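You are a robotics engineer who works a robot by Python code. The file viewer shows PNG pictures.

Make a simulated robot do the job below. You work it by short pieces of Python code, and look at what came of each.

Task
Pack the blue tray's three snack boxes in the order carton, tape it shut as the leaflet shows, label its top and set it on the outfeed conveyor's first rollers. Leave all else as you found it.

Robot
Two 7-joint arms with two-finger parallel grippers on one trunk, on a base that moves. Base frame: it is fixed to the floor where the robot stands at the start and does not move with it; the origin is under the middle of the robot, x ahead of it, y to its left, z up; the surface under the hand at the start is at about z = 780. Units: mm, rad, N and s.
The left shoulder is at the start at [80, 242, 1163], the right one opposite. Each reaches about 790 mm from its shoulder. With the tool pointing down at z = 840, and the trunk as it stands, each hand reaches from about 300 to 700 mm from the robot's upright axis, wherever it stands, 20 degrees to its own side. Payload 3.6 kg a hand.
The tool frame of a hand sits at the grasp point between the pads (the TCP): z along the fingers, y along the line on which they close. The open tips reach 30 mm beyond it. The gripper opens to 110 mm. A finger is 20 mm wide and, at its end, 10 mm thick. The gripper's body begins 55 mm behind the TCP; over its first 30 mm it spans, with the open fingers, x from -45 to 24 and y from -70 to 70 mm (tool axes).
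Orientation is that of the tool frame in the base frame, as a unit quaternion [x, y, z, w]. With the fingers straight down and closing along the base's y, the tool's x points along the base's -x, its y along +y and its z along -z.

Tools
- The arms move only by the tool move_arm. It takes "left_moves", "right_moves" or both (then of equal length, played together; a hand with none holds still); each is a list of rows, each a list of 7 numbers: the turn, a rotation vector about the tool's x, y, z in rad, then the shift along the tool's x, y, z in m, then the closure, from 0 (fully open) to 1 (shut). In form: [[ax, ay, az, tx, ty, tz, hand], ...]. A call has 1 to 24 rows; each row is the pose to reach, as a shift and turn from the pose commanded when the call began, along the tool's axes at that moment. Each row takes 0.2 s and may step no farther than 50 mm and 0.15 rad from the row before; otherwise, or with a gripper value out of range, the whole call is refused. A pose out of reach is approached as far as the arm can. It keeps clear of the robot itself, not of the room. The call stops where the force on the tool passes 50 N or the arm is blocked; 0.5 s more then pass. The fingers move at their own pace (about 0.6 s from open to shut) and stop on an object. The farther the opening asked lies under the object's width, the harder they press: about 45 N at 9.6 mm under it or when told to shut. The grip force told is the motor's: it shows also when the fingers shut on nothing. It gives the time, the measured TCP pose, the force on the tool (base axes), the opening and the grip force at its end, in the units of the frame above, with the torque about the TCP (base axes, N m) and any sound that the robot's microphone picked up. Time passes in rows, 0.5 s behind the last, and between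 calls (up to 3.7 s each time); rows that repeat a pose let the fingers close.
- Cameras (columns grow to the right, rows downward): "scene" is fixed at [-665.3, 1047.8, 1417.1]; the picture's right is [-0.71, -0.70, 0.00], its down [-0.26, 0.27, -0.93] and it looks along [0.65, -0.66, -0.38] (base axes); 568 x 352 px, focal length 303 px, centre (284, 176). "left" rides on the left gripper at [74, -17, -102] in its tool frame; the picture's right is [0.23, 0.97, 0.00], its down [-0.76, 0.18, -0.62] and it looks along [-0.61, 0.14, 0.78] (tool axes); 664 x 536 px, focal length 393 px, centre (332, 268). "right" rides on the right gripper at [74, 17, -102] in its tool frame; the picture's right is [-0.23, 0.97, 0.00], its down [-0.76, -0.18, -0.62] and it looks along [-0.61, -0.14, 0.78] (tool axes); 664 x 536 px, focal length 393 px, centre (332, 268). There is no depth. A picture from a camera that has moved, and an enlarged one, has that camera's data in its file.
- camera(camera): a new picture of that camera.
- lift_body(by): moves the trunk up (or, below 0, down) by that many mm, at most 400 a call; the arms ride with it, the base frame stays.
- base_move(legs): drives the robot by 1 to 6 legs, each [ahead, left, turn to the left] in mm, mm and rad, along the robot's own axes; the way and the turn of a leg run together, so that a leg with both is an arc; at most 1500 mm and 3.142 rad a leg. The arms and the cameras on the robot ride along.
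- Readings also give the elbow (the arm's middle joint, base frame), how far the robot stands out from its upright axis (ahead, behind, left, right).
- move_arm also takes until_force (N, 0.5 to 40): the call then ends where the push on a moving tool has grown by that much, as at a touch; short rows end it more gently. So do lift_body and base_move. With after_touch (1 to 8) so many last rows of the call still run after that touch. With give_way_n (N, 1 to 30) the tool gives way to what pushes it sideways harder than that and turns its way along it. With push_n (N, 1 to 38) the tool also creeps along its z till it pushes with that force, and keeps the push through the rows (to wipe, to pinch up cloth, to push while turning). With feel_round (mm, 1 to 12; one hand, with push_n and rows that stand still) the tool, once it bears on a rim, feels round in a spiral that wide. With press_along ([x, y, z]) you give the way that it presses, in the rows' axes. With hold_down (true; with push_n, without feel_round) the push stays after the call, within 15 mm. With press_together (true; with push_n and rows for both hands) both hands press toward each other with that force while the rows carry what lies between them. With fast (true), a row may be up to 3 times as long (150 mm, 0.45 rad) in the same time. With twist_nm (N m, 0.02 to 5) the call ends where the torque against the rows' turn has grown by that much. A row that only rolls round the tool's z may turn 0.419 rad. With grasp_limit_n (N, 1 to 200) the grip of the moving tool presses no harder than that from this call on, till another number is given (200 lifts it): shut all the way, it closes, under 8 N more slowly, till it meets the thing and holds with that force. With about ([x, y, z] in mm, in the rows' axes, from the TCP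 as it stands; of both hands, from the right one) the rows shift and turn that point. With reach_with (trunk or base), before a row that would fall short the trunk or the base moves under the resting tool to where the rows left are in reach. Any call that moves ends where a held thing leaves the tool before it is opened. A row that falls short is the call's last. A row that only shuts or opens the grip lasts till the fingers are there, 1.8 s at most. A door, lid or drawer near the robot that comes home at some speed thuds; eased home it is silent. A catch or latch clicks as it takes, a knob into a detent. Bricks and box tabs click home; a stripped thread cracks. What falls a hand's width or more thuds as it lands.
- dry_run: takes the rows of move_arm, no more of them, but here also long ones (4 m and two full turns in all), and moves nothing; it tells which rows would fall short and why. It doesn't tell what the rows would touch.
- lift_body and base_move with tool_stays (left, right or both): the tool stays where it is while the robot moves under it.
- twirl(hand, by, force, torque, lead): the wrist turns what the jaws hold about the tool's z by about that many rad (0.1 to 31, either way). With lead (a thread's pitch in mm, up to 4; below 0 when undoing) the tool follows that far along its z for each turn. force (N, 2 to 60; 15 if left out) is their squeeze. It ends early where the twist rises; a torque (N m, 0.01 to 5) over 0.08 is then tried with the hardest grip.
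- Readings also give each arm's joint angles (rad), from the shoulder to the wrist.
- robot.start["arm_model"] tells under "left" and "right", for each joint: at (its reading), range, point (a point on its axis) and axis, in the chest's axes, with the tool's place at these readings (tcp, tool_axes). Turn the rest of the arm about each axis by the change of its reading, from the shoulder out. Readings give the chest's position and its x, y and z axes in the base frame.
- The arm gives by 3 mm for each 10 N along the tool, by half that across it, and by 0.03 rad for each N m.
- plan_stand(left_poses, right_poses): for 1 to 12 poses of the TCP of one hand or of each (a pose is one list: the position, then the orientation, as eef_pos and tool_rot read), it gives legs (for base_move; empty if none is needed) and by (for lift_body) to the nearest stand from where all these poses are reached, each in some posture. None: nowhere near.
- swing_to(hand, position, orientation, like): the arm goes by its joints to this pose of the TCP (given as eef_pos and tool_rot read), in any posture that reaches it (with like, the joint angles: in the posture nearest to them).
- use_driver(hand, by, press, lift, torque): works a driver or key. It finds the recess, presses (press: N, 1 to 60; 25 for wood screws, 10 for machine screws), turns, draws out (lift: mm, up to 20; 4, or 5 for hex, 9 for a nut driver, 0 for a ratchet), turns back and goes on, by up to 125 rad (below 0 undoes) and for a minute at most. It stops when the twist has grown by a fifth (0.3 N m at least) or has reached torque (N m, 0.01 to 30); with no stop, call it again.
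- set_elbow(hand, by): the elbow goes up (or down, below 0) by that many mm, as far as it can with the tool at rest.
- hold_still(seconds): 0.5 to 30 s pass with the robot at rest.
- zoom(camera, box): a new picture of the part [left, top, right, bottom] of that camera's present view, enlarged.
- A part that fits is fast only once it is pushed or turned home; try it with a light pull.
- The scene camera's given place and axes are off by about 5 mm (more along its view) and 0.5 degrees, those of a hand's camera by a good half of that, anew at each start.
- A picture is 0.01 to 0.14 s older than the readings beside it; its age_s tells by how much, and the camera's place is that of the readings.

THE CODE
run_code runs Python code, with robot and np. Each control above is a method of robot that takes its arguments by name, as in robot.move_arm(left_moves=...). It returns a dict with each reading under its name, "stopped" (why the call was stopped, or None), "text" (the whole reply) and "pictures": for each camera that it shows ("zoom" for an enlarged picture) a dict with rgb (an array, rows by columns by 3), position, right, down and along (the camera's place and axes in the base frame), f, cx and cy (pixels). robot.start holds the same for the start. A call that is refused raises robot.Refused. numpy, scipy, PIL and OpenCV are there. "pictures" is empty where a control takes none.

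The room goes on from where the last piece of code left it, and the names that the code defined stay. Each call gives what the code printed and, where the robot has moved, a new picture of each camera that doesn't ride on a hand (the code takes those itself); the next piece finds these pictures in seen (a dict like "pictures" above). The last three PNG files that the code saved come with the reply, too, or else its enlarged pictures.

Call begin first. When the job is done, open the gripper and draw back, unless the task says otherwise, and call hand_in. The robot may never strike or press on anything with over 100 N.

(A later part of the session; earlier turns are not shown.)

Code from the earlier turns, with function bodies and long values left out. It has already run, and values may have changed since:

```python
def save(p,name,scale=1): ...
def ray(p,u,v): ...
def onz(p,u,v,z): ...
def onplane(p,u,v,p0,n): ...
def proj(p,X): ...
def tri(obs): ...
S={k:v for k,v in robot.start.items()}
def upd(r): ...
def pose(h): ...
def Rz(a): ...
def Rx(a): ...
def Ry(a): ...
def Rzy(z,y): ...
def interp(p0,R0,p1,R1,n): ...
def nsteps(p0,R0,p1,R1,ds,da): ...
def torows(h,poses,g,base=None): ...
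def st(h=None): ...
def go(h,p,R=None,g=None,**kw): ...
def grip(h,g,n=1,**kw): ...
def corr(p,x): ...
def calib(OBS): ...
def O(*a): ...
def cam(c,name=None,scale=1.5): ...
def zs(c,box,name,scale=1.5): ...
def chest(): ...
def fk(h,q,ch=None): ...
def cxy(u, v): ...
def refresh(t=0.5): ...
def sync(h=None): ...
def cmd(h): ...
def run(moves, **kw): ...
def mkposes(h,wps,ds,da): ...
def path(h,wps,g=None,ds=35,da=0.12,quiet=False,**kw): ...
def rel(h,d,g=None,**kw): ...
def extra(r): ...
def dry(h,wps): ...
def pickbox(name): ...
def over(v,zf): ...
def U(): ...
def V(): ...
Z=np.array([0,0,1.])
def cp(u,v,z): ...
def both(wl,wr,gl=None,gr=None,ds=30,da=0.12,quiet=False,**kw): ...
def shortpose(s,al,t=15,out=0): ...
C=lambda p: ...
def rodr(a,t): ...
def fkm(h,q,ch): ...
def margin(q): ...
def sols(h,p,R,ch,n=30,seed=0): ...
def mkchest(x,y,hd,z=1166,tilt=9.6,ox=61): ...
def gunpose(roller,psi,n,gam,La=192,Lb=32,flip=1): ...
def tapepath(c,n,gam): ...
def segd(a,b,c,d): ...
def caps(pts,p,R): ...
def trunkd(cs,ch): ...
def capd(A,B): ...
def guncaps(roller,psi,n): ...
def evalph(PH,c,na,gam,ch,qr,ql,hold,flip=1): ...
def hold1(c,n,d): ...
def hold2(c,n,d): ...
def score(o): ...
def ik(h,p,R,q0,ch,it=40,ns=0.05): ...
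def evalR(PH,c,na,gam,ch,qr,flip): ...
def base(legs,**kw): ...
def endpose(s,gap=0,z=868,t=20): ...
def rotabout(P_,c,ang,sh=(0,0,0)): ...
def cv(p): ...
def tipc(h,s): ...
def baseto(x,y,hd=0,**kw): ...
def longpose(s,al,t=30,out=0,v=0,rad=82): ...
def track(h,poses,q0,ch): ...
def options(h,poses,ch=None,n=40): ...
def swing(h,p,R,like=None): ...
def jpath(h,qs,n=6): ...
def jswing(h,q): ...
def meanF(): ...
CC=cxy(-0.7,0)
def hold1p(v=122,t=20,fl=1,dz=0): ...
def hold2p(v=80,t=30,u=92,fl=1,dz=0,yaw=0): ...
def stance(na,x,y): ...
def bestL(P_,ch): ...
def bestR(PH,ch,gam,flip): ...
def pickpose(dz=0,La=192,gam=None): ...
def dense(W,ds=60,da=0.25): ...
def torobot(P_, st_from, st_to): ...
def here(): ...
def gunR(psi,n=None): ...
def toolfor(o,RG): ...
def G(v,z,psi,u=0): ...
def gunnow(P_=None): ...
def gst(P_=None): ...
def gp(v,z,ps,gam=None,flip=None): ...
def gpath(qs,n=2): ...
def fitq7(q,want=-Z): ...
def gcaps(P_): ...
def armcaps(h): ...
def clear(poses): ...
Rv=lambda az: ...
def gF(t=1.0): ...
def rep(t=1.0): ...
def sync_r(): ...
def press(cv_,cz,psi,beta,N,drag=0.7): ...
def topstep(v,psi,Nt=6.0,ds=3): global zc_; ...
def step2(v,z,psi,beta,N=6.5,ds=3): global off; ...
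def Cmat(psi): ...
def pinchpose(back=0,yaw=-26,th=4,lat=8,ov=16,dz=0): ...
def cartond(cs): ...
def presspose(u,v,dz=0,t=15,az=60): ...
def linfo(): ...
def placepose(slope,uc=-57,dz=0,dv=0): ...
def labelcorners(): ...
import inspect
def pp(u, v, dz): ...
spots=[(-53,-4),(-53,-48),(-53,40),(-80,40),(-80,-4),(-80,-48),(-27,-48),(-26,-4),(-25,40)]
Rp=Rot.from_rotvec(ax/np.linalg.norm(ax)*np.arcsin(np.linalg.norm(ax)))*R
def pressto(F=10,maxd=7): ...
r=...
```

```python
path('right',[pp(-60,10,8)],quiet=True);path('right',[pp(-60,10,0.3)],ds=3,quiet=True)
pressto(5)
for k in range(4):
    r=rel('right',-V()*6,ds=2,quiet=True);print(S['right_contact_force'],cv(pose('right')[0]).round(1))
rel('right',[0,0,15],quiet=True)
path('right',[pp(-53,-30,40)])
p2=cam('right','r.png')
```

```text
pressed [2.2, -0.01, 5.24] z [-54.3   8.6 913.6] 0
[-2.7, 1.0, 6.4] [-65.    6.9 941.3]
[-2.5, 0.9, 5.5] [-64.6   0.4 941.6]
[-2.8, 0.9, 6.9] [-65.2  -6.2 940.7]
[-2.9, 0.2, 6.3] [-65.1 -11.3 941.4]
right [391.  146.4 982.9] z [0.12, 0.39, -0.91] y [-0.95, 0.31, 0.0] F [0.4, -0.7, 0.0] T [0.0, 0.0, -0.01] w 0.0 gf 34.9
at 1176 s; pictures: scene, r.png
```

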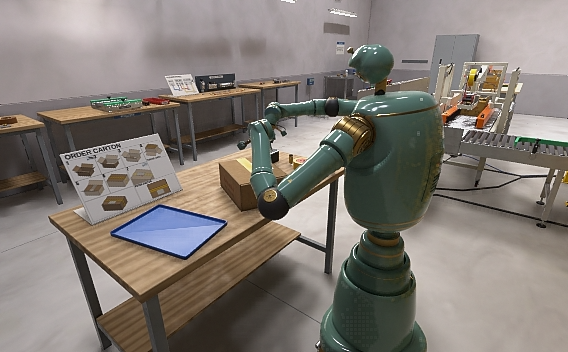

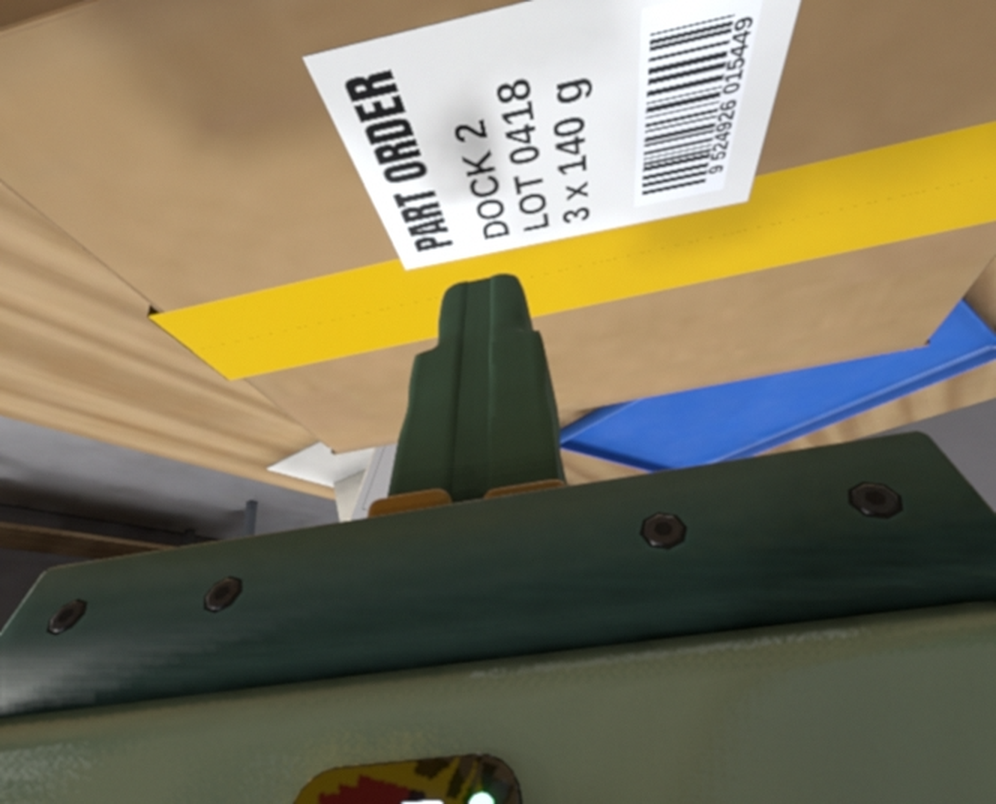

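```python
path('right',[(cp(-170,-20,1060),Rp)],g=0.0)
pz=zs('scene',[408,50,568,230],'s1.png',scale=2)
pz2=zs('scene',[478,110,568,180],'s2.png',scale=2)
print(pz['rgb'].shape,pz2['rgb'].shape)
print(S['stands out'],S['trunk travel left (down, up)'],here())
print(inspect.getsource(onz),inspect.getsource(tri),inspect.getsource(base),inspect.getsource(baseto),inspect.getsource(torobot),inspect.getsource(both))
```

```text
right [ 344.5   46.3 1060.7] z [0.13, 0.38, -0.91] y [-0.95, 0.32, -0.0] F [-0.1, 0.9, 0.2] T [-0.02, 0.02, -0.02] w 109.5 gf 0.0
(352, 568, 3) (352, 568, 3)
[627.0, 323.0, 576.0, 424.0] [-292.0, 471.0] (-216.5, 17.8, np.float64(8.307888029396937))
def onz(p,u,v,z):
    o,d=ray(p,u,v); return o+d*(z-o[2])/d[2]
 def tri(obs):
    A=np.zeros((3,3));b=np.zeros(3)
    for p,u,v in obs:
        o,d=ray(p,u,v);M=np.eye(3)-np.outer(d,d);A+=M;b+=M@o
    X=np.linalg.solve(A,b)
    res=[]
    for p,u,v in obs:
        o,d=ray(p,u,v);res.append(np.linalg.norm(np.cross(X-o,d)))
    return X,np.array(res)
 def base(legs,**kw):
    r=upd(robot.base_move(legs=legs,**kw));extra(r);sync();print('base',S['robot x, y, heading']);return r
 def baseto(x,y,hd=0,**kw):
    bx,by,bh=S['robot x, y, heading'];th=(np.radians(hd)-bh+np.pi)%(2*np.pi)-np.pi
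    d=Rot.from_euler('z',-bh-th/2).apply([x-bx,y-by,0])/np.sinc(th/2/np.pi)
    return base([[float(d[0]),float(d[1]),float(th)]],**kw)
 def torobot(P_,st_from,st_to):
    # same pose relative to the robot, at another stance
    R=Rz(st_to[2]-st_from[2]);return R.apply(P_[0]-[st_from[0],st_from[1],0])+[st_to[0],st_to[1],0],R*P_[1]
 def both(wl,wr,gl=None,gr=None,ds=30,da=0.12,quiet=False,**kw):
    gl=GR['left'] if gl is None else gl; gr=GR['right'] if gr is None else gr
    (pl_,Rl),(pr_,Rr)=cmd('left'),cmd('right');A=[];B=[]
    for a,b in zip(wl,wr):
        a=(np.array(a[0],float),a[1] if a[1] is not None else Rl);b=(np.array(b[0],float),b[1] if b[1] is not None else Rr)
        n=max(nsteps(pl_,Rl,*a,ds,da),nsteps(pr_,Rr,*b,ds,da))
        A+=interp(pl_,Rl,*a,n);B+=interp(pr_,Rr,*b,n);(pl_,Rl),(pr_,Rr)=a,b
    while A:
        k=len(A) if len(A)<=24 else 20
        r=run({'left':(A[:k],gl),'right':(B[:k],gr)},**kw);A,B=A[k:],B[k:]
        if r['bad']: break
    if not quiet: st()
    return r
at 1178 s; pictures: scene, s1.png, s2.png
```

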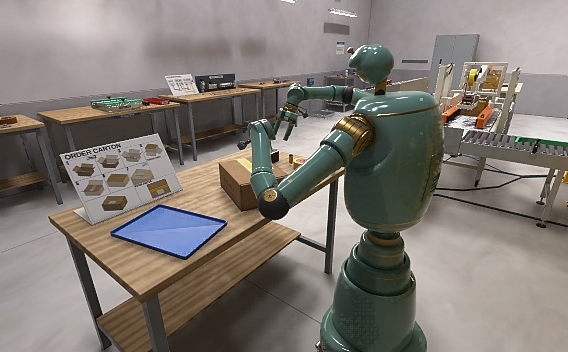

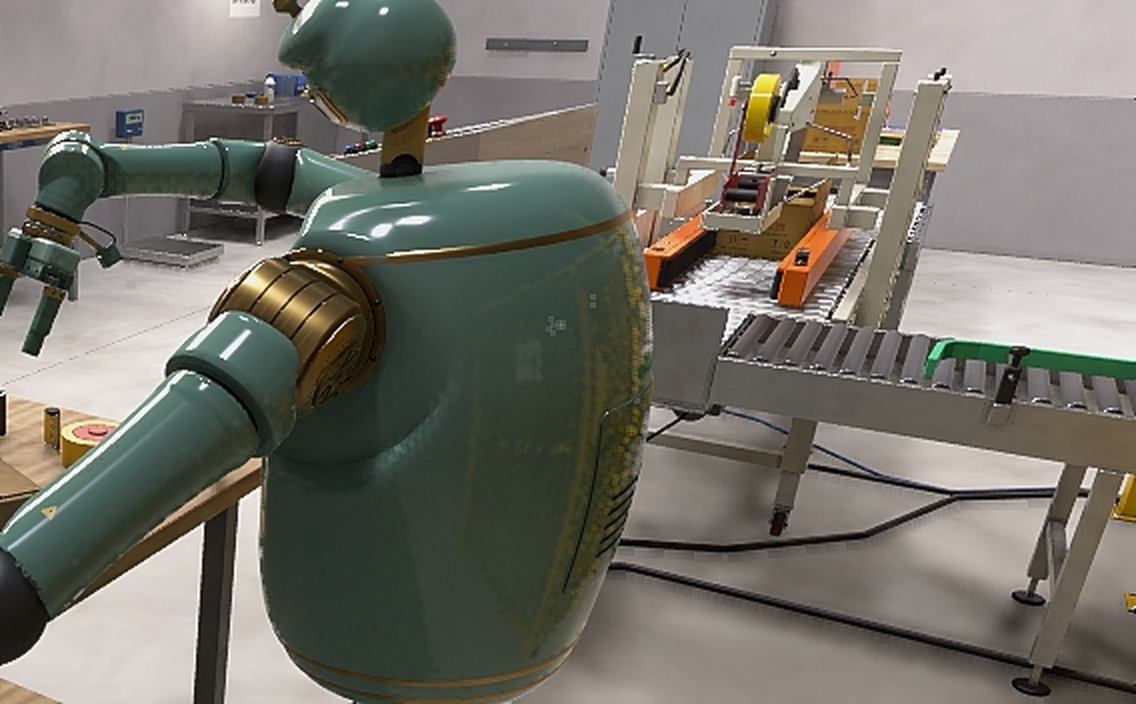

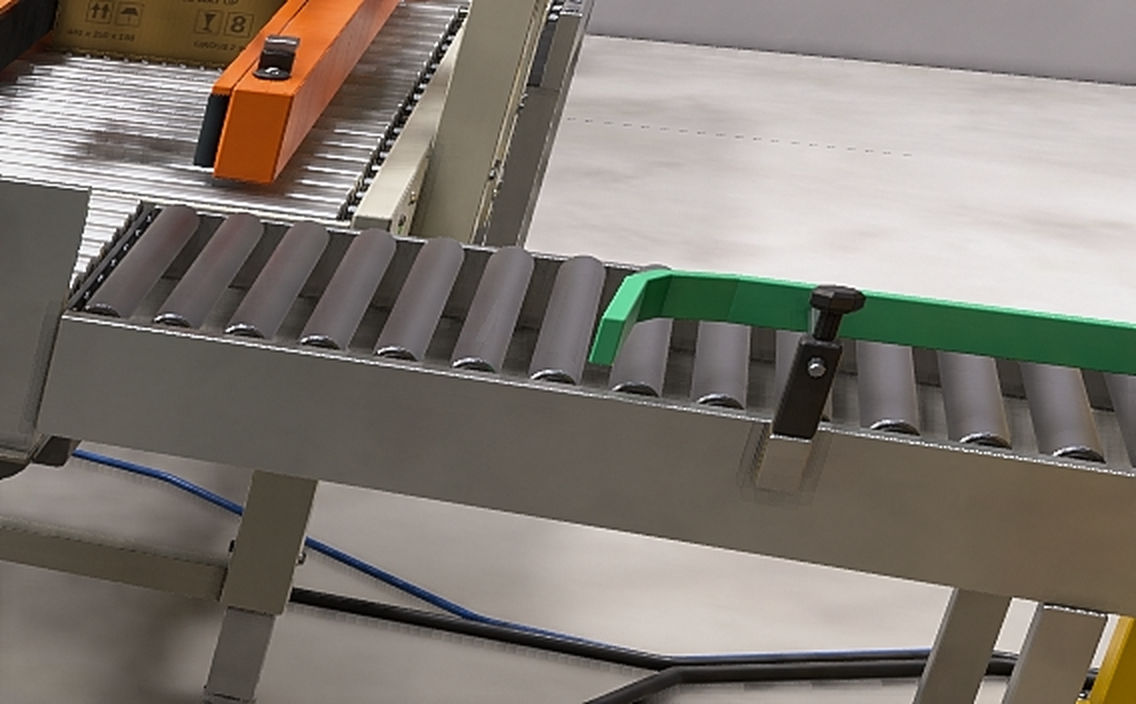

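```python
r=rel('left',[0,0,30],g=0.0);linfo()
r=base([[-250,0,0]])
print(r['stopped'],S['stands out'])
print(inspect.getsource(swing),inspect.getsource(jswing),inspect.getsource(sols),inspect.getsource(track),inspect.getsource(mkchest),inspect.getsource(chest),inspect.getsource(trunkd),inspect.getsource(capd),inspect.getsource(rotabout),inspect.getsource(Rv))
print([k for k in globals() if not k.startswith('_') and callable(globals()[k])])
```

```text
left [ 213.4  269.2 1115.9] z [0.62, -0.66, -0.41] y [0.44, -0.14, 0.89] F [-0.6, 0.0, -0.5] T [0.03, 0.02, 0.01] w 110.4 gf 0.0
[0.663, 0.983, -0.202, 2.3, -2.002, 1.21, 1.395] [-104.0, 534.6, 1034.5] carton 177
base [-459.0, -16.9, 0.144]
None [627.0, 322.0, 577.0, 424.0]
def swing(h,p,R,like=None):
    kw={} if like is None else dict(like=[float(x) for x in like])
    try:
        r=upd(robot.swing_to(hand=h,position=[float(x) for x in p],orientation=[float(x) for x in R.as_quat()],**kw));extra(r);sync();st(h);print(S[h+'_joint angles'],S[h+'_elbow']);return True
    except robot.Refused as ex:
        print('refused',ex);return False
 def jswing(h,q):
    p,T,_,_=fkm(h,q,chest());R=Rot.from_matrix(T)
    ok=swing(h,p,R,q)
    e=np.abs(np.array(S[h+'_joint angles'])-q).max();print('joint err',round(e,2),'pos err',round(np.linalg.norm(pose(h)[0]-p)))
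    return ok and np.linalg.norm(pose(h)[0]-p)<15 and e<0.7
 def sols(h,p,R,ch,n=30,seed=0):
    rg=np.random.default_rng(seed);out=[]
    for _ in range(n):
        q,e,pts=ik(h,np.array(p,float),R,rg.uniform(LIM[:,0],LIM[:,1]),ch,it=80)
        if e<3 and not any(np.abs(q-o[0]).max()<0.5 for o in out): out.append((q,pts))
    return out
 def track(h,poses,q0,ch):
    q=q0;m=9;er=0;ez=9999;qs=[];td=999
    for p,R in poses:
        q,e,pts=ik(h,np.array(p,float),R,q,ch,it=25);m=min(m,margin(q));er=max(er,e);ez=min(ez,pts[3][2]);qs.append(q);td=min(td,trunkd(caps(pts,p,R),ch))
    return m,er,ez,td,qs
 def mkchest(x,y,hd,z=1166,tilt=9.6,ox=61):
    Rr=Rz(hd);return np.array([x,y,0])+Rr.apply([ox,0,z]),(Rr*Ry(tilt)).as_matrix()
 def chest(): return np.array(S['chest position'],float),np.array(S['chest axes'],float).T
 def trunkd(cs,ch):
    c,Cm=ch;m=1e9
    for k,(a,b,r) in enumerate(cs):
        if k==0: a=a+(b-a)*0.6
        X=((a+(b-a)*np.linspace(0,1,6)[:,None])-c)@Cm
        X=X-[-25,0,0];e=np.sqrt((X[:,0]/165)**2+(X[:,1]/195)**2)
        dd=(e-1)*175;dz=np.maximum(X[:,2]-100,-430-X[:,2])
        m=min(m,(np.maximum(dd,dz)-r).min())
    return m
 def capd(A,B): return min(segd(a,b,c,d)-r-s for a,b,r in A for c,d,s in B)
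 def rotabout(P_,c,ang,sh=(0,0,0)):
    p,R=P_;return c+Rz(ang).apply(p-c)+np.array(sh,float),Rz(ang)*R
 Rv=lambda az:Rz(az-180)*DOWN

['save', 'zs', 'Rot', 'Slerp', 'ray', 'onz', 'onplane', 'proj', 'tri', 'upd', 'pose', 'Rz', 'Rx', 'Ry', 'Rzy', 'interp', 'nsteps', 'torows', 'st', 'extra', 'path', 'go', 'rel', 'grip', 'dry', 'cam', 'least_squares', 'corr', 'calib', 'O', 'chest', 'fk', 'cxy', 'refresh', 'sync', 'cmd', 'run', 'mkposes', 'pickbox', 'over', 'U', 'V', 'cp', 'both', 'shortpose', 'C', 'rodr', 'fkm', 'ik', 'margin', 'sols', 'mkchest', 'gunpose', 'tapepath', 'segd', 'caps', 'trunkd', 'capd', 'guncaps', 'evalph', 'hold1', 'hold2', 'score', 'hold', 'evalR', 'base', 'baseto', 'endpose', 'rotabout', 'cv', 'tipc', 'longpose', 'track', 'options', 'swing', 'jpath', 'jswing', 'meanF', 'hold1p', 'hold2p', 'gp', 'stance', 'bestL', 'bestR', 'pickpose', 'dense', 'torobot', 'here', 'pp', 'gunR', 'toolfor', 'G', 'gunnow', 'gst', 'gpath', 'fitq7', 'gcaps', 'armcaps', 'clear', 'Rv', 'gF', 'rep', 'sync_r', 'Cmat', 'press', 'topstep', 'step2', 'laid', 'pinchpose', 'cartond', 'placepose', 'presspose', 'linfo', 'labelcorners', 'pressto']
at 1184 s; pictures: scene
```

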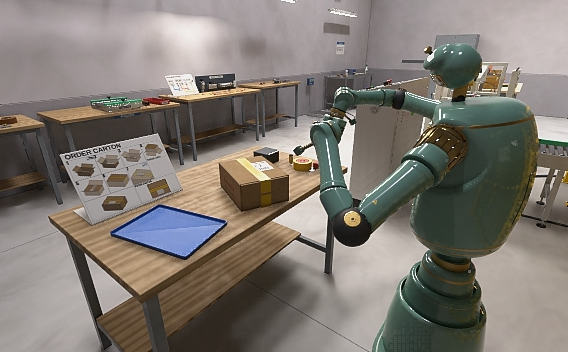

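```python
def rb(p,R=None):
    x,y,hd=here();P=Rz(hd).apply(p)+[x,y,0]
    return (P,Rz(hd)*R) if R is not None else P
def Rlook(az,pitch):
    a=np.radians(pitch);f=Rz(az).apply([np.cos(a),0,-np.sin(a)]);y=Rz(az).apply([0,-1,0])
    return Rzy(f,y)
print(Rlook(0,20).as_matrix().round(2))
ch=chest()
for h,P in(('left',rb([480,200,1280],Rlook(-15,25))),('right',rb([480,-200,1280],Rlook(15,25)))):
    m,er,ez,td,qs=track(h,mkposes(h,[P],30,.1),np.array(S[h+'_joint angles']),ch);print(h,m,er,ez,td,np.round(qs[-1],2).tolist())
# stance search
import itertools
E0=np.array([254,-415.]);E1=np.array([94,842.]);en=np.array([-(E1-E0)[1],(E1-E0)[0]]);en/=np.linalg.norm(en)
res=[]
qL=np.array([1.6,0.8,-0.0,1.5,0,0,1.1])
for hd in(30,40,50,60):
  for dist in(420,480,540):
    for lat in(0,80,160,240):
        c=np.array([*CC[:2]])-Rz(hd).apply([dist,-lat,0])[:2]
        de=(c-E0)@en
        if de<225: continue
        chs=mkchest(c[0],c[1],hd);ok=[]
        for h,s in(('left',1),('right',-1)):
            ss=sols(h,*endpose(s),chs,n=8);ss=[(min(margin(q),0.6),q,pts) for q,pts in ss if trunkd(caps(pts,*endpose(s)),chs)>20 and pts[3][2]>980]
            ok.append(max(ss,key=lambda a:a[0]) if ss else None)
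        if all(o is not None for o in ok):
            print(hd,dist,lat,c.round(),round(de),[(round(o[0],2),np.round(o[1],2).tolist()) for o in ok])
```

```text
[[ 0.3  0.   0.9]
 [ 0.  -1.   0. ]
 [ 0.9  0.  -0.3]]
left 0.20550177160047056 0.05452699699861227 1047.5244779804946 122.83277687717896 [2.34, 1.08, -1.53, 2.28, -2.34, 1.42, 0.69]
right 0.22931843243776262 0.05495574943973123 1197.966004449957 116.63016756945086 [2.4, 1.08, -1.6, 2.28, -2.32, 1.39, 0.72]
30 420 160 [-65. 141.] 246 [(np.float64(0.2), [1.89, 0.09, -2.04, 2.31, -2.52, 1.3, -1.95]), (np.float64(0.5), [1.44, 0.78, -1.36, 1.25, -2.07, 1.95, -2.5])]
30 420 240 [-105.  210.] 277 [(np.float64(0.29), [1.81, -0.12, -1.93, 2.06, -2.44, 1.37, -2.04]), (np.float64(0.31), [1.65, 0.86, -1.74, 1.1, -1.78, 1.82, -2.69])]
30 480 0 [-37. -28.] 239 [(np.float64(0.07), [-1.01, 2.49, 0.73, 2.45, -2.47, 0.9, -2.21]), (np.float64(0.55), [1.45, 0.27, -1.25, 0.81, -2.26, 2.0, -2.46])]
30 480 80 [-77.  42.] 270 [(np.float64(0.18), [1.83, 0.5, -2.02, 2.34, -2.49, 1.25, -2.31]), (np.float64(0.47), [1.55, 0.44, -1.5, 0.84, -1.98, 1.9, -2.53])]
30 480 160 [-117.  111.] 301 [(np.float64(0.35), [1.87, 0.19, -2.02, 2.16, -2.4, 1.21, -2.17]), (np.float64(0.29), [1.64, 0.53, -1.75, 0.75, -1.75, 1.86, -2.72])]
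30 480 240 [-157.  180.] 332 [(np.float64(0.38), [1.76, -0.02, -1.89, 1.92, -2.38, 1.33, -2.27]), (np.float64(0.4), [1.67, 0.11, 1.99, 0.44, -1.12, -2.05, 1.0])]
40 420 160 [-45.  65.] 236 [(np.float64(0.22), [1.86, 0.25, -2.03, 2.3, -2.45, 1.2, -2.26]), (np.float64(0.57), [1.19, 0.86, -1.0, 1.41, -2.29, 2.07, -2.37])]
40 420 240 [-97. 126.] 280 [(np.float64(0.42), [1.79, 0.02, -1.92, 2.07, -2.4, 1.28, -2.31]), (np.float64(0.48), [1.42, 1.0, -1.37, 1.25, -2.0, 1.91, -2.52])]
40 480 80 [-40. -35.] 244 [(np.float64(0.24), [1.91, 0.57, -2.11, 2.27, -2.31, 1.03, -2.58]), (np.float64(0.58), [1.35, 0.58, -1.13, 1.12, -2.28, 2.02, -2.32])]
40 480 160 [-91.  27.] 287 [(np.float64(0.39), [1.87, 0.3, -2.02, 2.12, -2.29, 1.09, -2.47]), (np.float64(0.51), [1.42, 0.7, -1.26, 1.02, -2.15, 1.99, -2.49])]
40 480 240 [-143.   88.] 330 [(np.float64(0.47), [1.8, 0.07, -1.93, 1.91, -2.25, 1.17, -2.5]), (np.float64(0.42), [1.74, 0.02, 2.02, 0.8, -1.18, -1.95, 0.87])]
40 540 0 [ -35. -135.] 251 [(np.float64(0.27), [0.98, 0.8, -0.98, 2.12, -2.6, 1.77, 2.69]), (np.float64(0.43), [1.51, 0.15, -1.22, 0.46, -2.26, 1.95, -2.49])]
40 540 80 [-86. -73.] 294 [(np.float64(0.25), [1.98, 0.51, -2.17, 2.05, -2.06, 0.88, -2.75]), (np.float64(0.39), [1.57, 0.29, -1.51, 0.45, -1.95, 1.91, -2.61])]
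50 420 240 [-75.  45.] 268 [(np.float64(0.48), [1.88, 0.08, -2.0, 2.03, -2.21, 1.05, -2.52]), (np.float64(0.58), [1.02, 1.05, -0.8, 1.41, -2.28, 2.08, -2.41])]
50 480 160 [-52. -52.] 258 [(np.float64(0.29), [2.01, 0.3, -2.18, 2.03, -2.01, 0.8, -2.72]), (np.float64(0.58), [1.23, 0.81, -0.99, 1.25, -2.29, 2.03, -2.29])]
50 480 240 [-113.   -1.] 312 [(np.float64(0.29), [1.94, 0.07, -2.08, 1.84, -1.96, 0.88, -2.71]), (np.float64(0.51), [1.35, 0.9, -1.18, 1.05, -2.13, 1.98, -2.5])]
50 540 80 [ -29. -150.] 248 [(np.float64(0.37), [1.18, 0.62, -1.18, 1.93, -2.49, 1.69, 2.63]), (np.float64(0.58), [1.38, 0.52, -1.11, 0.93, -2.28, 1.97, -2.26])]
50 540 160 [-91. -98.] 302 [(np.float64(0.27), [1.23, 0.39, -1.25, 1.81, -2.57, 1.71, 2.73]), (np.float64(0.51), [1.42, 0.6, -1.14, 0.77, -2.26, 2.01, -2.49])]
50 540 240 [-152.  -47.] 356 [(np.float64(0.0), [1.93, 0.06, -2.1, 1.62, -1.73, 0.84, -3.0]), (np.float64(0.28), [1.64, 0.25, 1.98, 0.31, -1.03, -2.01, 1.3])]
60 420 240 [-39. -31.] 242 [(np.float64(0.21), [2.01, 0.08, -2.13, 1.94, -1.91, 0.77, -2.79]), (np.float64(0.58), [0.76, 1.12, -0.53, 1.57, -2.28, 2.05, -2.21])]
60 540 160 [ -29. -175.] 251 [(np.float64(0.51), [1.33, 0.4, -1.32, 1.66, -2.35, 1.59, 2.5]), (np.float64(0.58), [1.27, 0.76, -0.98, 1.1, -2.29, 1.98, -2.19])]
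60 540 240 [ -99. -135.] 315 [(np.float64(0.43), [1.37, 0.16, -1.37, 1.47, -2.38, 1.57, 2.57]), (np.float64(0.56), [1.42, 0.82, -1.24, 0.85, 2.31, -1.91, 1.97])]
at 1184 s; pictures: none, as the robot has not moved
```

```python
PL=rb([480,200,1280],Rlook(-10,25));PR=rb([480,-200,1280],Rlook(10,25))
r=path('right',[PR],g=0.0,ds=30,da=.12);print(r['bad'],S['right_joint angles'])
r=path('left',[PL],g=0.0,ds=30,da=.12);print(r['bad'],S['left_joint angles'],S['stands out'])
if not r['bad']:
    r=baseto(-400,-350,-83)
    print(r['stopped'])
    a1=cam('left','l.png');b1=cam('right','r.png')
```

```text
right [  44.8 -148.2 1278.4] z [0.86, 0.29, -0.42] y [0.32, -0.95, -0.0] F [0.4, -1.5, -0.3] T [0.0, 0.0, -0.02] w 109.5 gf 0.1
False [2.644, 1.026, -1.862, 2.3, -2.323, 1.354, 0.874]
left [ -11.5  248.5 1279.5] z [0.91, -0.03, -0.42] y [-0.03, -1.0, 0.0] F [0.0, 0.4, 0.0] T [0.02, -0.03, 0.01] w 110.4 gf 0.0
False [1.892, 0.949, -0.998, 2.297, -2.67, 1.887, 0.478] [524.0, 322.0, 553.0, 561.0]
  > cut short: leg 1
base [-407.1, -350.8, -1.468]
None
at 1200 s; pictures: scene, l.png, r.png
```

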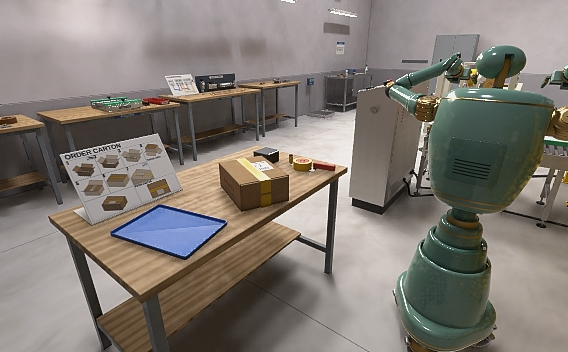

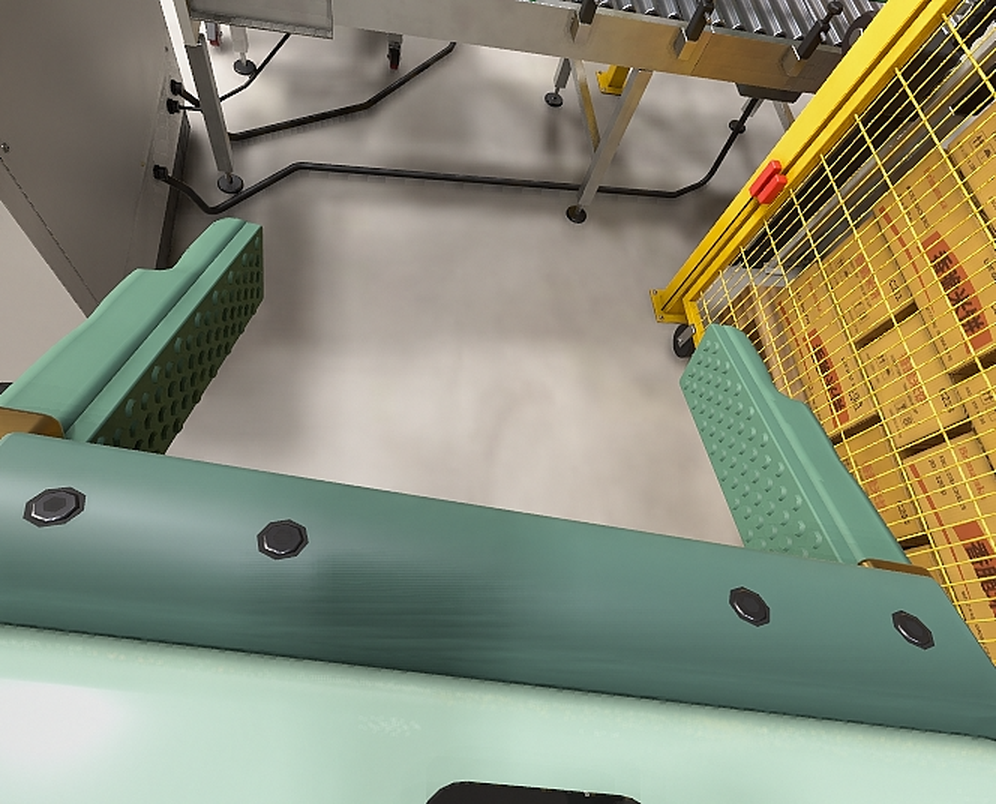

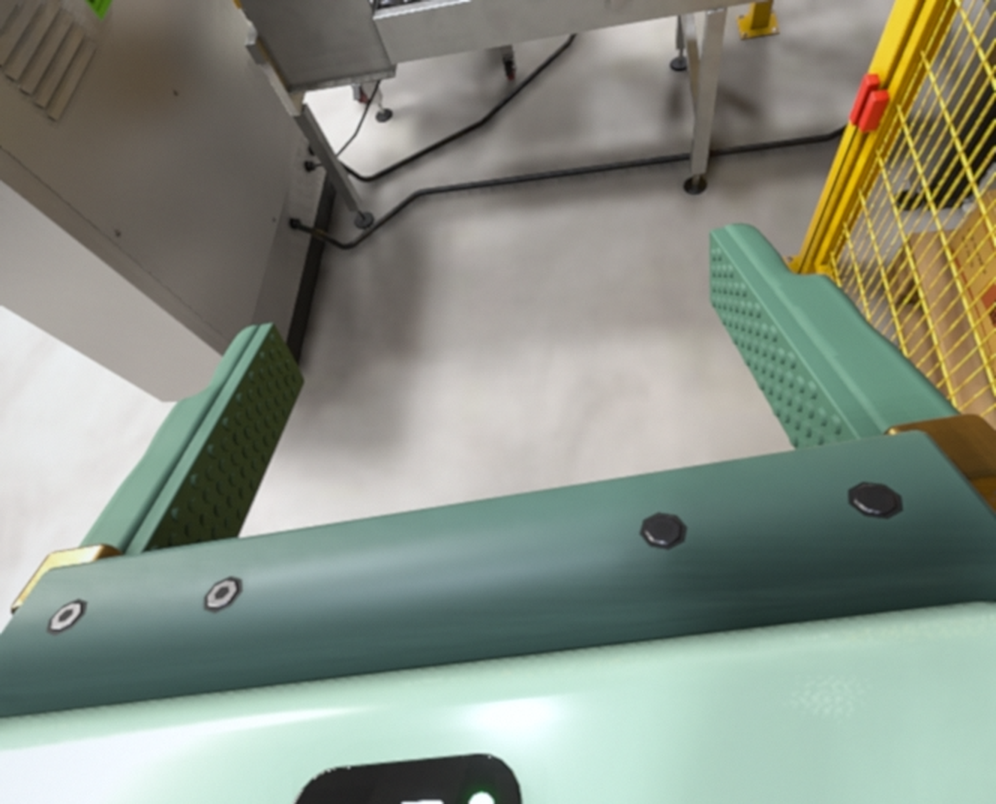

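```python
print(r['text'])
def fl(p,u,v,z=0,s=1.5): return onz(p,u/s,v/s,z).round()
for n,(u,v) in dict(post=(665,305),wheel=(685,357),leg1=(576,215),leg2=(553,100),sealleg=(230,185),cable1=(210,210),cable2=(300,167),cable3=(680,194),cab=(163,262)).items(): print(n,fl(a1,u,v))
for n,(u,v) in dict(post=(800,268),leg1=(695,185),leg2=(679,64),sealleg=(363,219),cable1=(347,246),cab=(295,372),cab2=(165,402)).items(): print(n,fl(b1,u,v))
```

```text
clock: 1198.7
left_eef_pos: [-158.9, -810.6, 1280.5]
left_tool_rot: [-0.573, 0.619, -0.365, -0.395]
left_contact_force: [0.2, -0.1, -0.3]
left_ft_torque: [0.01, -0.03, 0.01]
left_grip_width: 110.4
left_grasp_force: 0.0
left_joint angles: [1.892, 0.949, -1.0, 2.297, -2.67, 1.887, 0.478]
left_elbow: [102.3, -574.6, 1222.9]
right_eef_pos: [-558.4, -848.0, 1278.9]
right_tool_rot: [0.672, -0.511, 0.427, 0.324]
right_contact_force: [0.1, -0.5, -0.1]
right_ft_torque: [0.03, 0.01, 0.01]
right_grip_width: 109.5
right_grasp_force: 0.1
right_joint angles: [2.644, 1.026, -1.864, 2.3, -2.321, 1.356, 0.876]
right_elbow: [-877.4, -594.8, 1317.0]
trunk travel left (down, up): [-292.0, 471.0]
robot x, y, heading: [-407.1, -350.9, -1.468]
stands out: [523.0, 315.0, 553.0, 561.0]
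chest position: [-398.7, -405.4, 1179.7]
chest axes: [[0.0977, -0.9832, -0.1543], [0.9951, 0.0989, -0.0002], [0.0155, -0.1535, 0.988]]
cut short: leg 1
post [ -942. -1847.     0.]
wheel [ -988. -1666.     0.]
leg1 [ -660. -2155.     0.]
leg2 [ -590. -2693.     0.]
sealleg [  385. -2032.     0.]
cable1 [  415. -1930.     0.]
cable2 [  210. -2149.     0.]
cable3 [-1051. -2341.     0.]
cab [  486. -1734.     0.]
post [ -934. -1849.     0.]
leg1 [ -659. -2141.     0.]
leg2 [ -588. -2667.     0.]
sealleg [  384. -2023.     0.]
cable1 [  410. -1912.     0.]
cab [  442. -1448.     0.]
cab2 [  850. -1317.     0.]
at 1200 s; pictures: none, as the robot has not moved
```

```python
print(tri([(a1,768/1.5,182/1.5),(b1,868/1.5,103/1.5)]))
r=both([rb([480,200,1290],Rlook(0,0))],[rb([450,-170,1280],Rlook(-45,15))],da=.1)
print(r['bad'],S['right_joint angles'],S['right_elbow'],S['stands out'])
a2=cam('left','l.png');b2=cam('right','r.png')
```

```text
(array([ -920.8, -1803.4,   543.7]), array([3.5, 3.5]))
  > left hand out of reach, approached as far as the arm can: row 9 (row 9: joint 1, 4, 5 at its end (1 is at the shoulder); short by 1.0 mm and 0.052 rad)
left [-157.8 -807.3 1288.9] z [0.07, -0.99, -0.1] y [-1.0, -0.07, -0.01] F [0.4, 0.8, 0.3] T [0.02, 0.0, -0.01] w 110.4 gf 0.0
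right [-532.7 -818.9 1280.3] z [-0.53, -0.8, -0.27] y [-0.84, 0.55, 0.0] F [-0.1, -0.2, 0.6] T [0.01, 0.03, 0.02] w 109.5 gf 0.1
True [2.84, 0.304, -2.1, 2.15, -2.543, 2.231, 1.354] [-694.4, -604.4, 1445.2] [520.0, 315.0, 532.0, 381.0]
at 1205 s; pictures: scene, l.png, r.png
```

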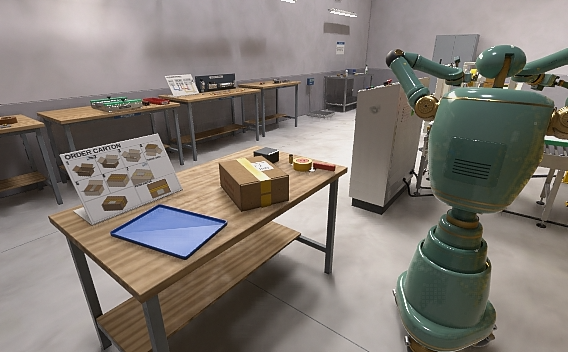

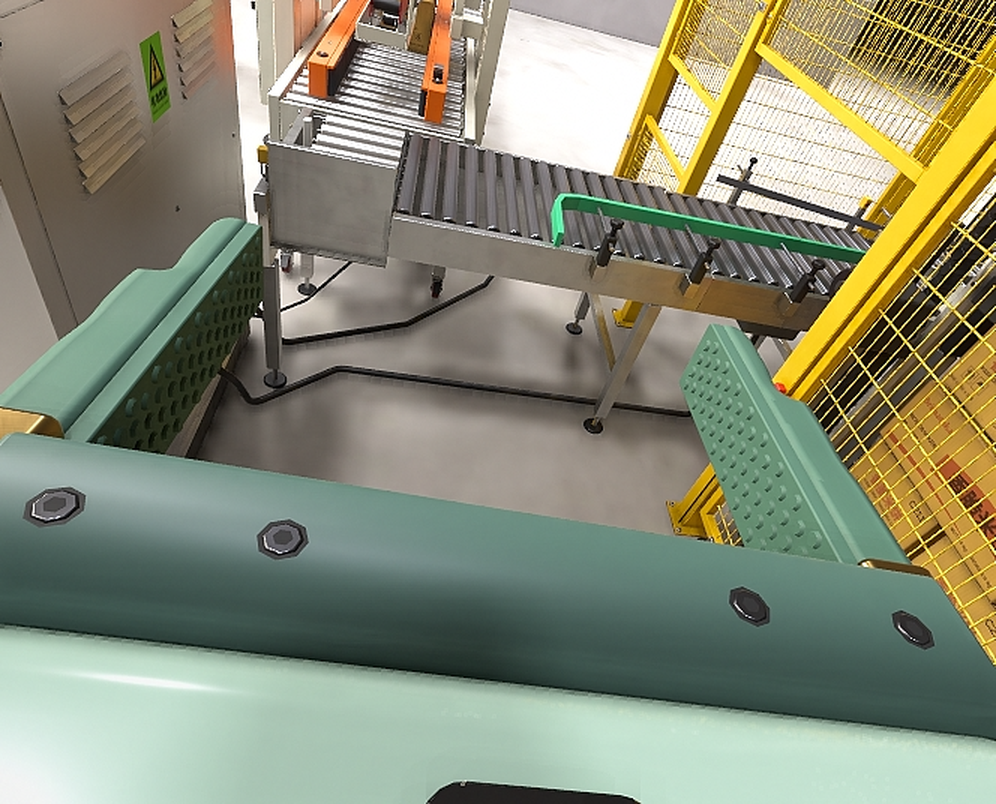

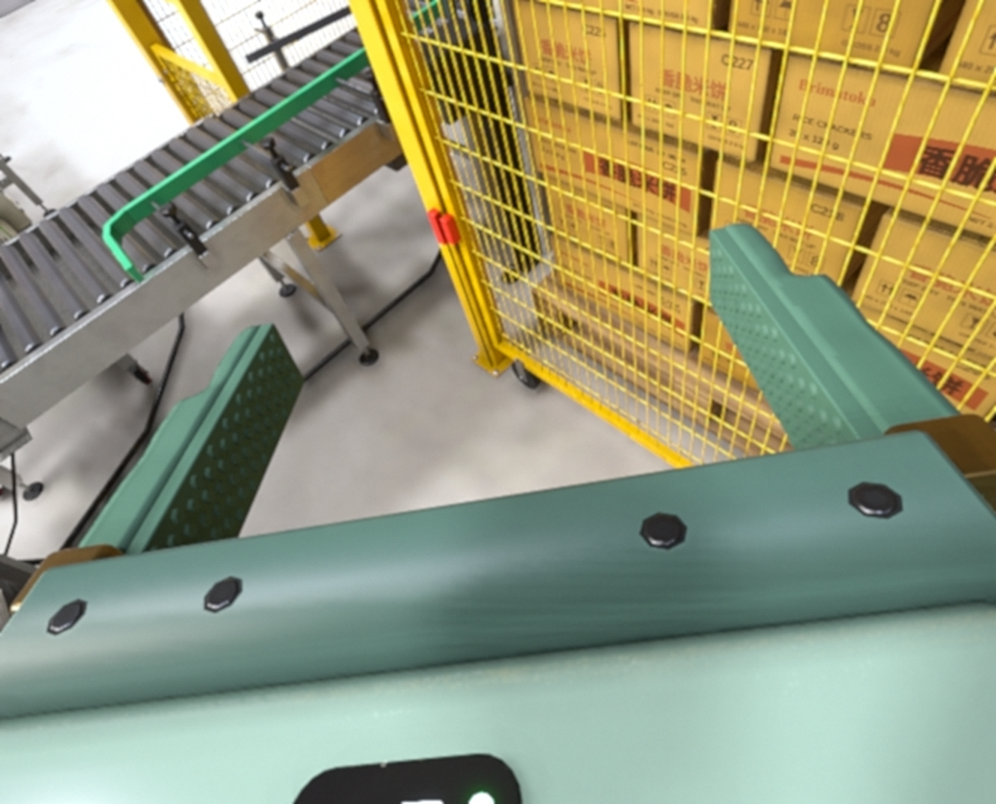

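```python
HD=-82.75
NN=Rz(HD).apply([1,0,0]);LL=Rz(HD).apply([0,1,0])
def rc(p): p=np.array(p,float);return np.array([p@NN,p@LL,p[2]]).round(1)   # ahead, left, z in room axes
def rw(a,l,z=0): return a*NN+l*LL+z*Z
for z in(100,130,160):
    print(z,[rc(fl(b2,u,v,z)) for u,v in((505,345),(690,470))])
print('latch',rc([-920.8,-1803.4,543.7]),'post',rc([-938,-1848,0]),'cab',rc([442,-1448,0]),rc([486,-1734,0]),'legs',rc([-660,-2150,0]),rc([-590,-2680,0]),rc([385,-2028,0]),'cable',rc([412,-1920,0]),rc([210,-2149,0]),rc([-1051,-2341,0]))
print('robot',rc([*here()[:2],0]))
a3=zs('left',[170,70,410,200],'l.png',scale=2)
print(a3['rgb'].shape)
for n,obs in dict(greenend=[(a2,557/1.5,245/1.5),(b2,136/1.5,280/1.5),(pz2,600/2,364/2)],corner=[(a2,393/1.5,212/1.5),(pz2,63/2,315/2)],farcorner=[(a2,408/1.5,131/1.5),(pz2,143/2,202/2)],knob=[(a2,617/1.5,223/1.5),(b2,170/1.5,212/1.5),(pz2,836/2,295/2)]).items():
    X,e=tri(obs);print(n,rc(X),e.round(1))
```

```text
100 [array([ 1635.3, -1178.8,   100. ]), array([ 1009.9, -1173.8,   100. ])]
130 [array([ 1612.8, -1165.9,   130. ]), array([ 1001.5, -1160.7,   130. ])]
160 [array([ 1590.3, -1151.9,   160. ]), array([  994.1, -1147.6,   160. ])]
latch [ 1672.8 -1141.    543.7] post [ 1714.9 -1163.7     0. ] cab [1492.2  255.7    0. ] [1781.5  263.3    0. ] legs [2049.5 -926.1    0. ] [2584.1 -923.5    0. ] [2060.4  126.     0. ] cable [1956.6  166.4    0. ] [2158.3  -62.9    0. ] [ 2189.6 -1338.      0. ]
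robot [ 296.6 -448.1    0. ]
(536, 664, 3)
greenend [1946.8 -572.1  697.2] [4.5 0.7 4.3]
corner [2056.9 -174.9  643.6] [6.3 6.3]
farcorner [2543.6 -170.5  657.2] [7.9 7.9]
knob [1967.2 -706.7  768.8] [5.5 8.6 3.7]
at 1207 s; pictures: l.png
```

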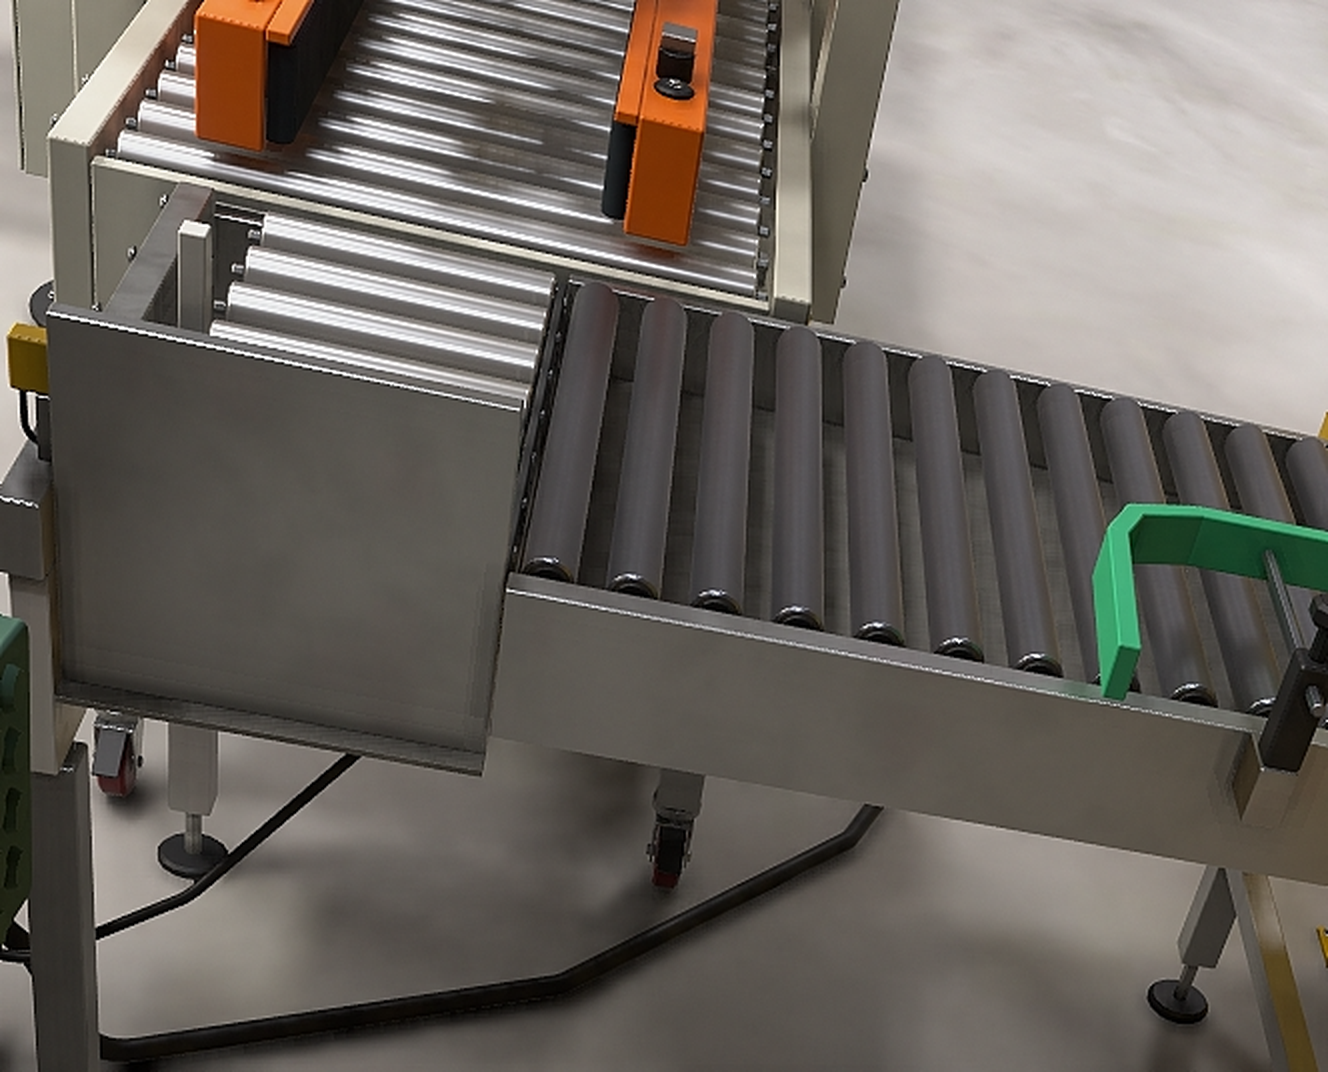

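```python
r=both([rb([480,170,1230],Rlook(0,35))],[rb([480,-170,1230],Rlook(0,35))],da=.1)
print(r['bad'],S['left_joint angles'],S['right_joint angles'],S['stands out'])
if not r['bad'] and max(S['stands out'][2:])<590:
    P=rw(1000,-440);r=baseto(P[0],P[1],HD);print(r['stopped'],rc([*here()[:2],0]),here())
    a4=cam('left','l.png');b4=cam('right','r.png')
```

```text
left [-191.1 -810.6 1230.2] z [0.08, -0.82, -0.57] y [-1.0, -0.1, -0.0] F [-0.1, -0.1, -0.4] T [0.03, -0.01, -0.01] w 110.4 gf 0.0
right [-527.1 -847.4 1229.7] z [0.08, -0.82, -0.57] y [-1.0, -0.1, 0.0] F [0.4, 0.4, -0.3] T [0.0, 0.01, 0.0] w 109.5 gf 0.0
False [2.702, 0.761, -2.016, 2.278, -2.279, 1.466, 1.138] [2.559, 0.805, -1.859, 2.267, -2.368, 1.607, 1.035] [513.0, 315.0, 510.0, 516.0]
base [-313.3, -1038.6, -1.451]
None [ 990.8 -441.9    0. ] (-313.3, -1038.6, np.float64(-83.13617607348246))
at 1221 s; pictures: scene, l.png, r.png
```

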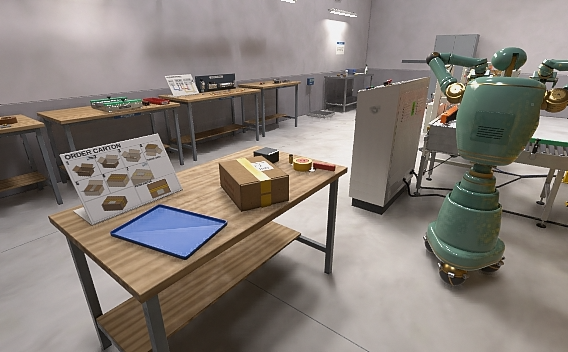

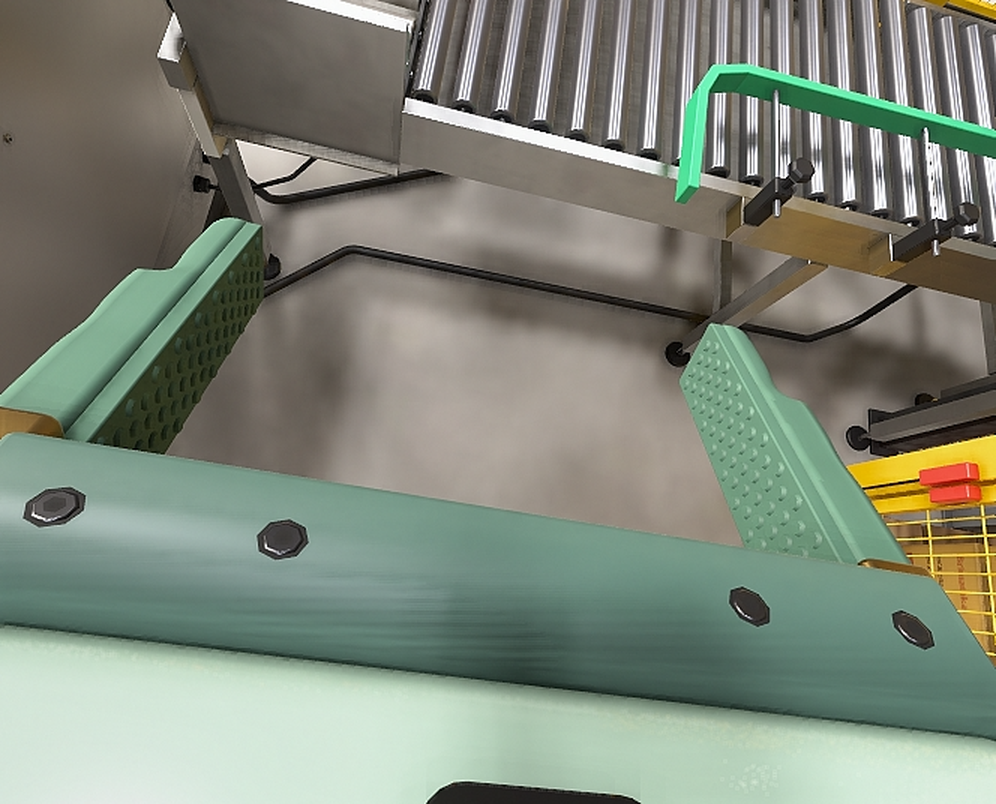

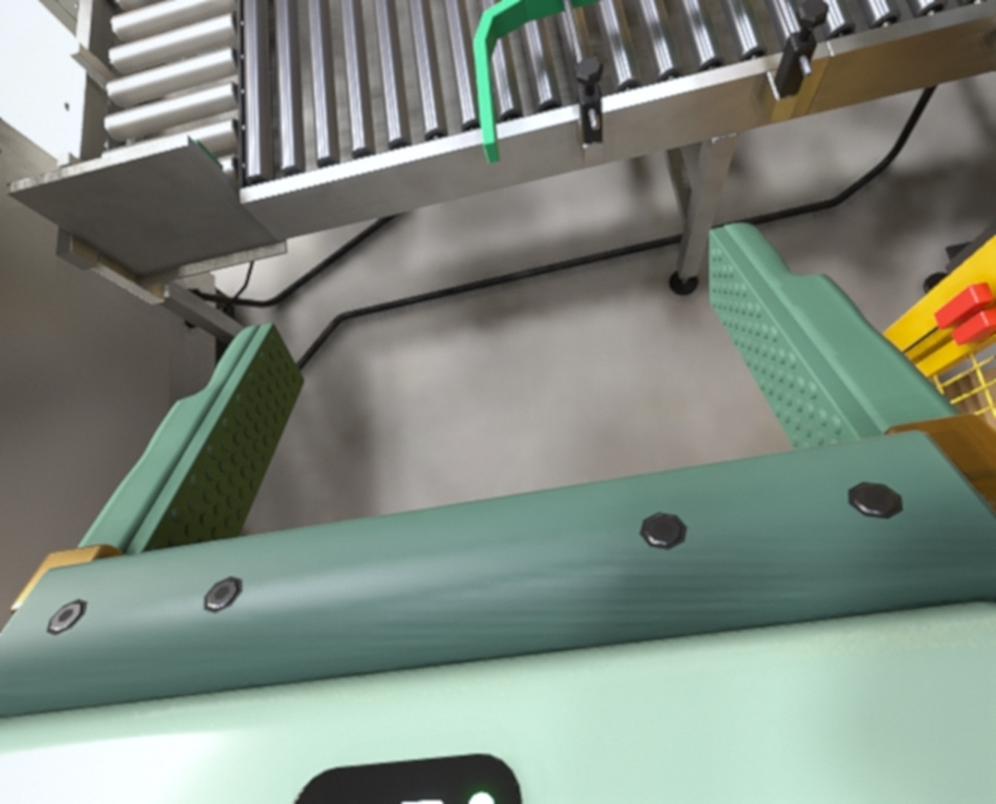

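```python
P=rw(1480,-420);r=baseto(P[0],P[1],HD);print(r['stopped'],rc([*here()[:2],0]),here(),S['stands out'])
a5=cam('left','l.png');b5=cam('right','r.png')
```

```text
base [-227.9, -1521.2, -1.452]
None [1480.3 -418.1    0. ] (-227.9, -1521.2, np.float64(-83.19347185299553)) [513.0, 301.0, 511.0, 516.0]
at 1231 s; pictures: scene, l.png, r.png
```

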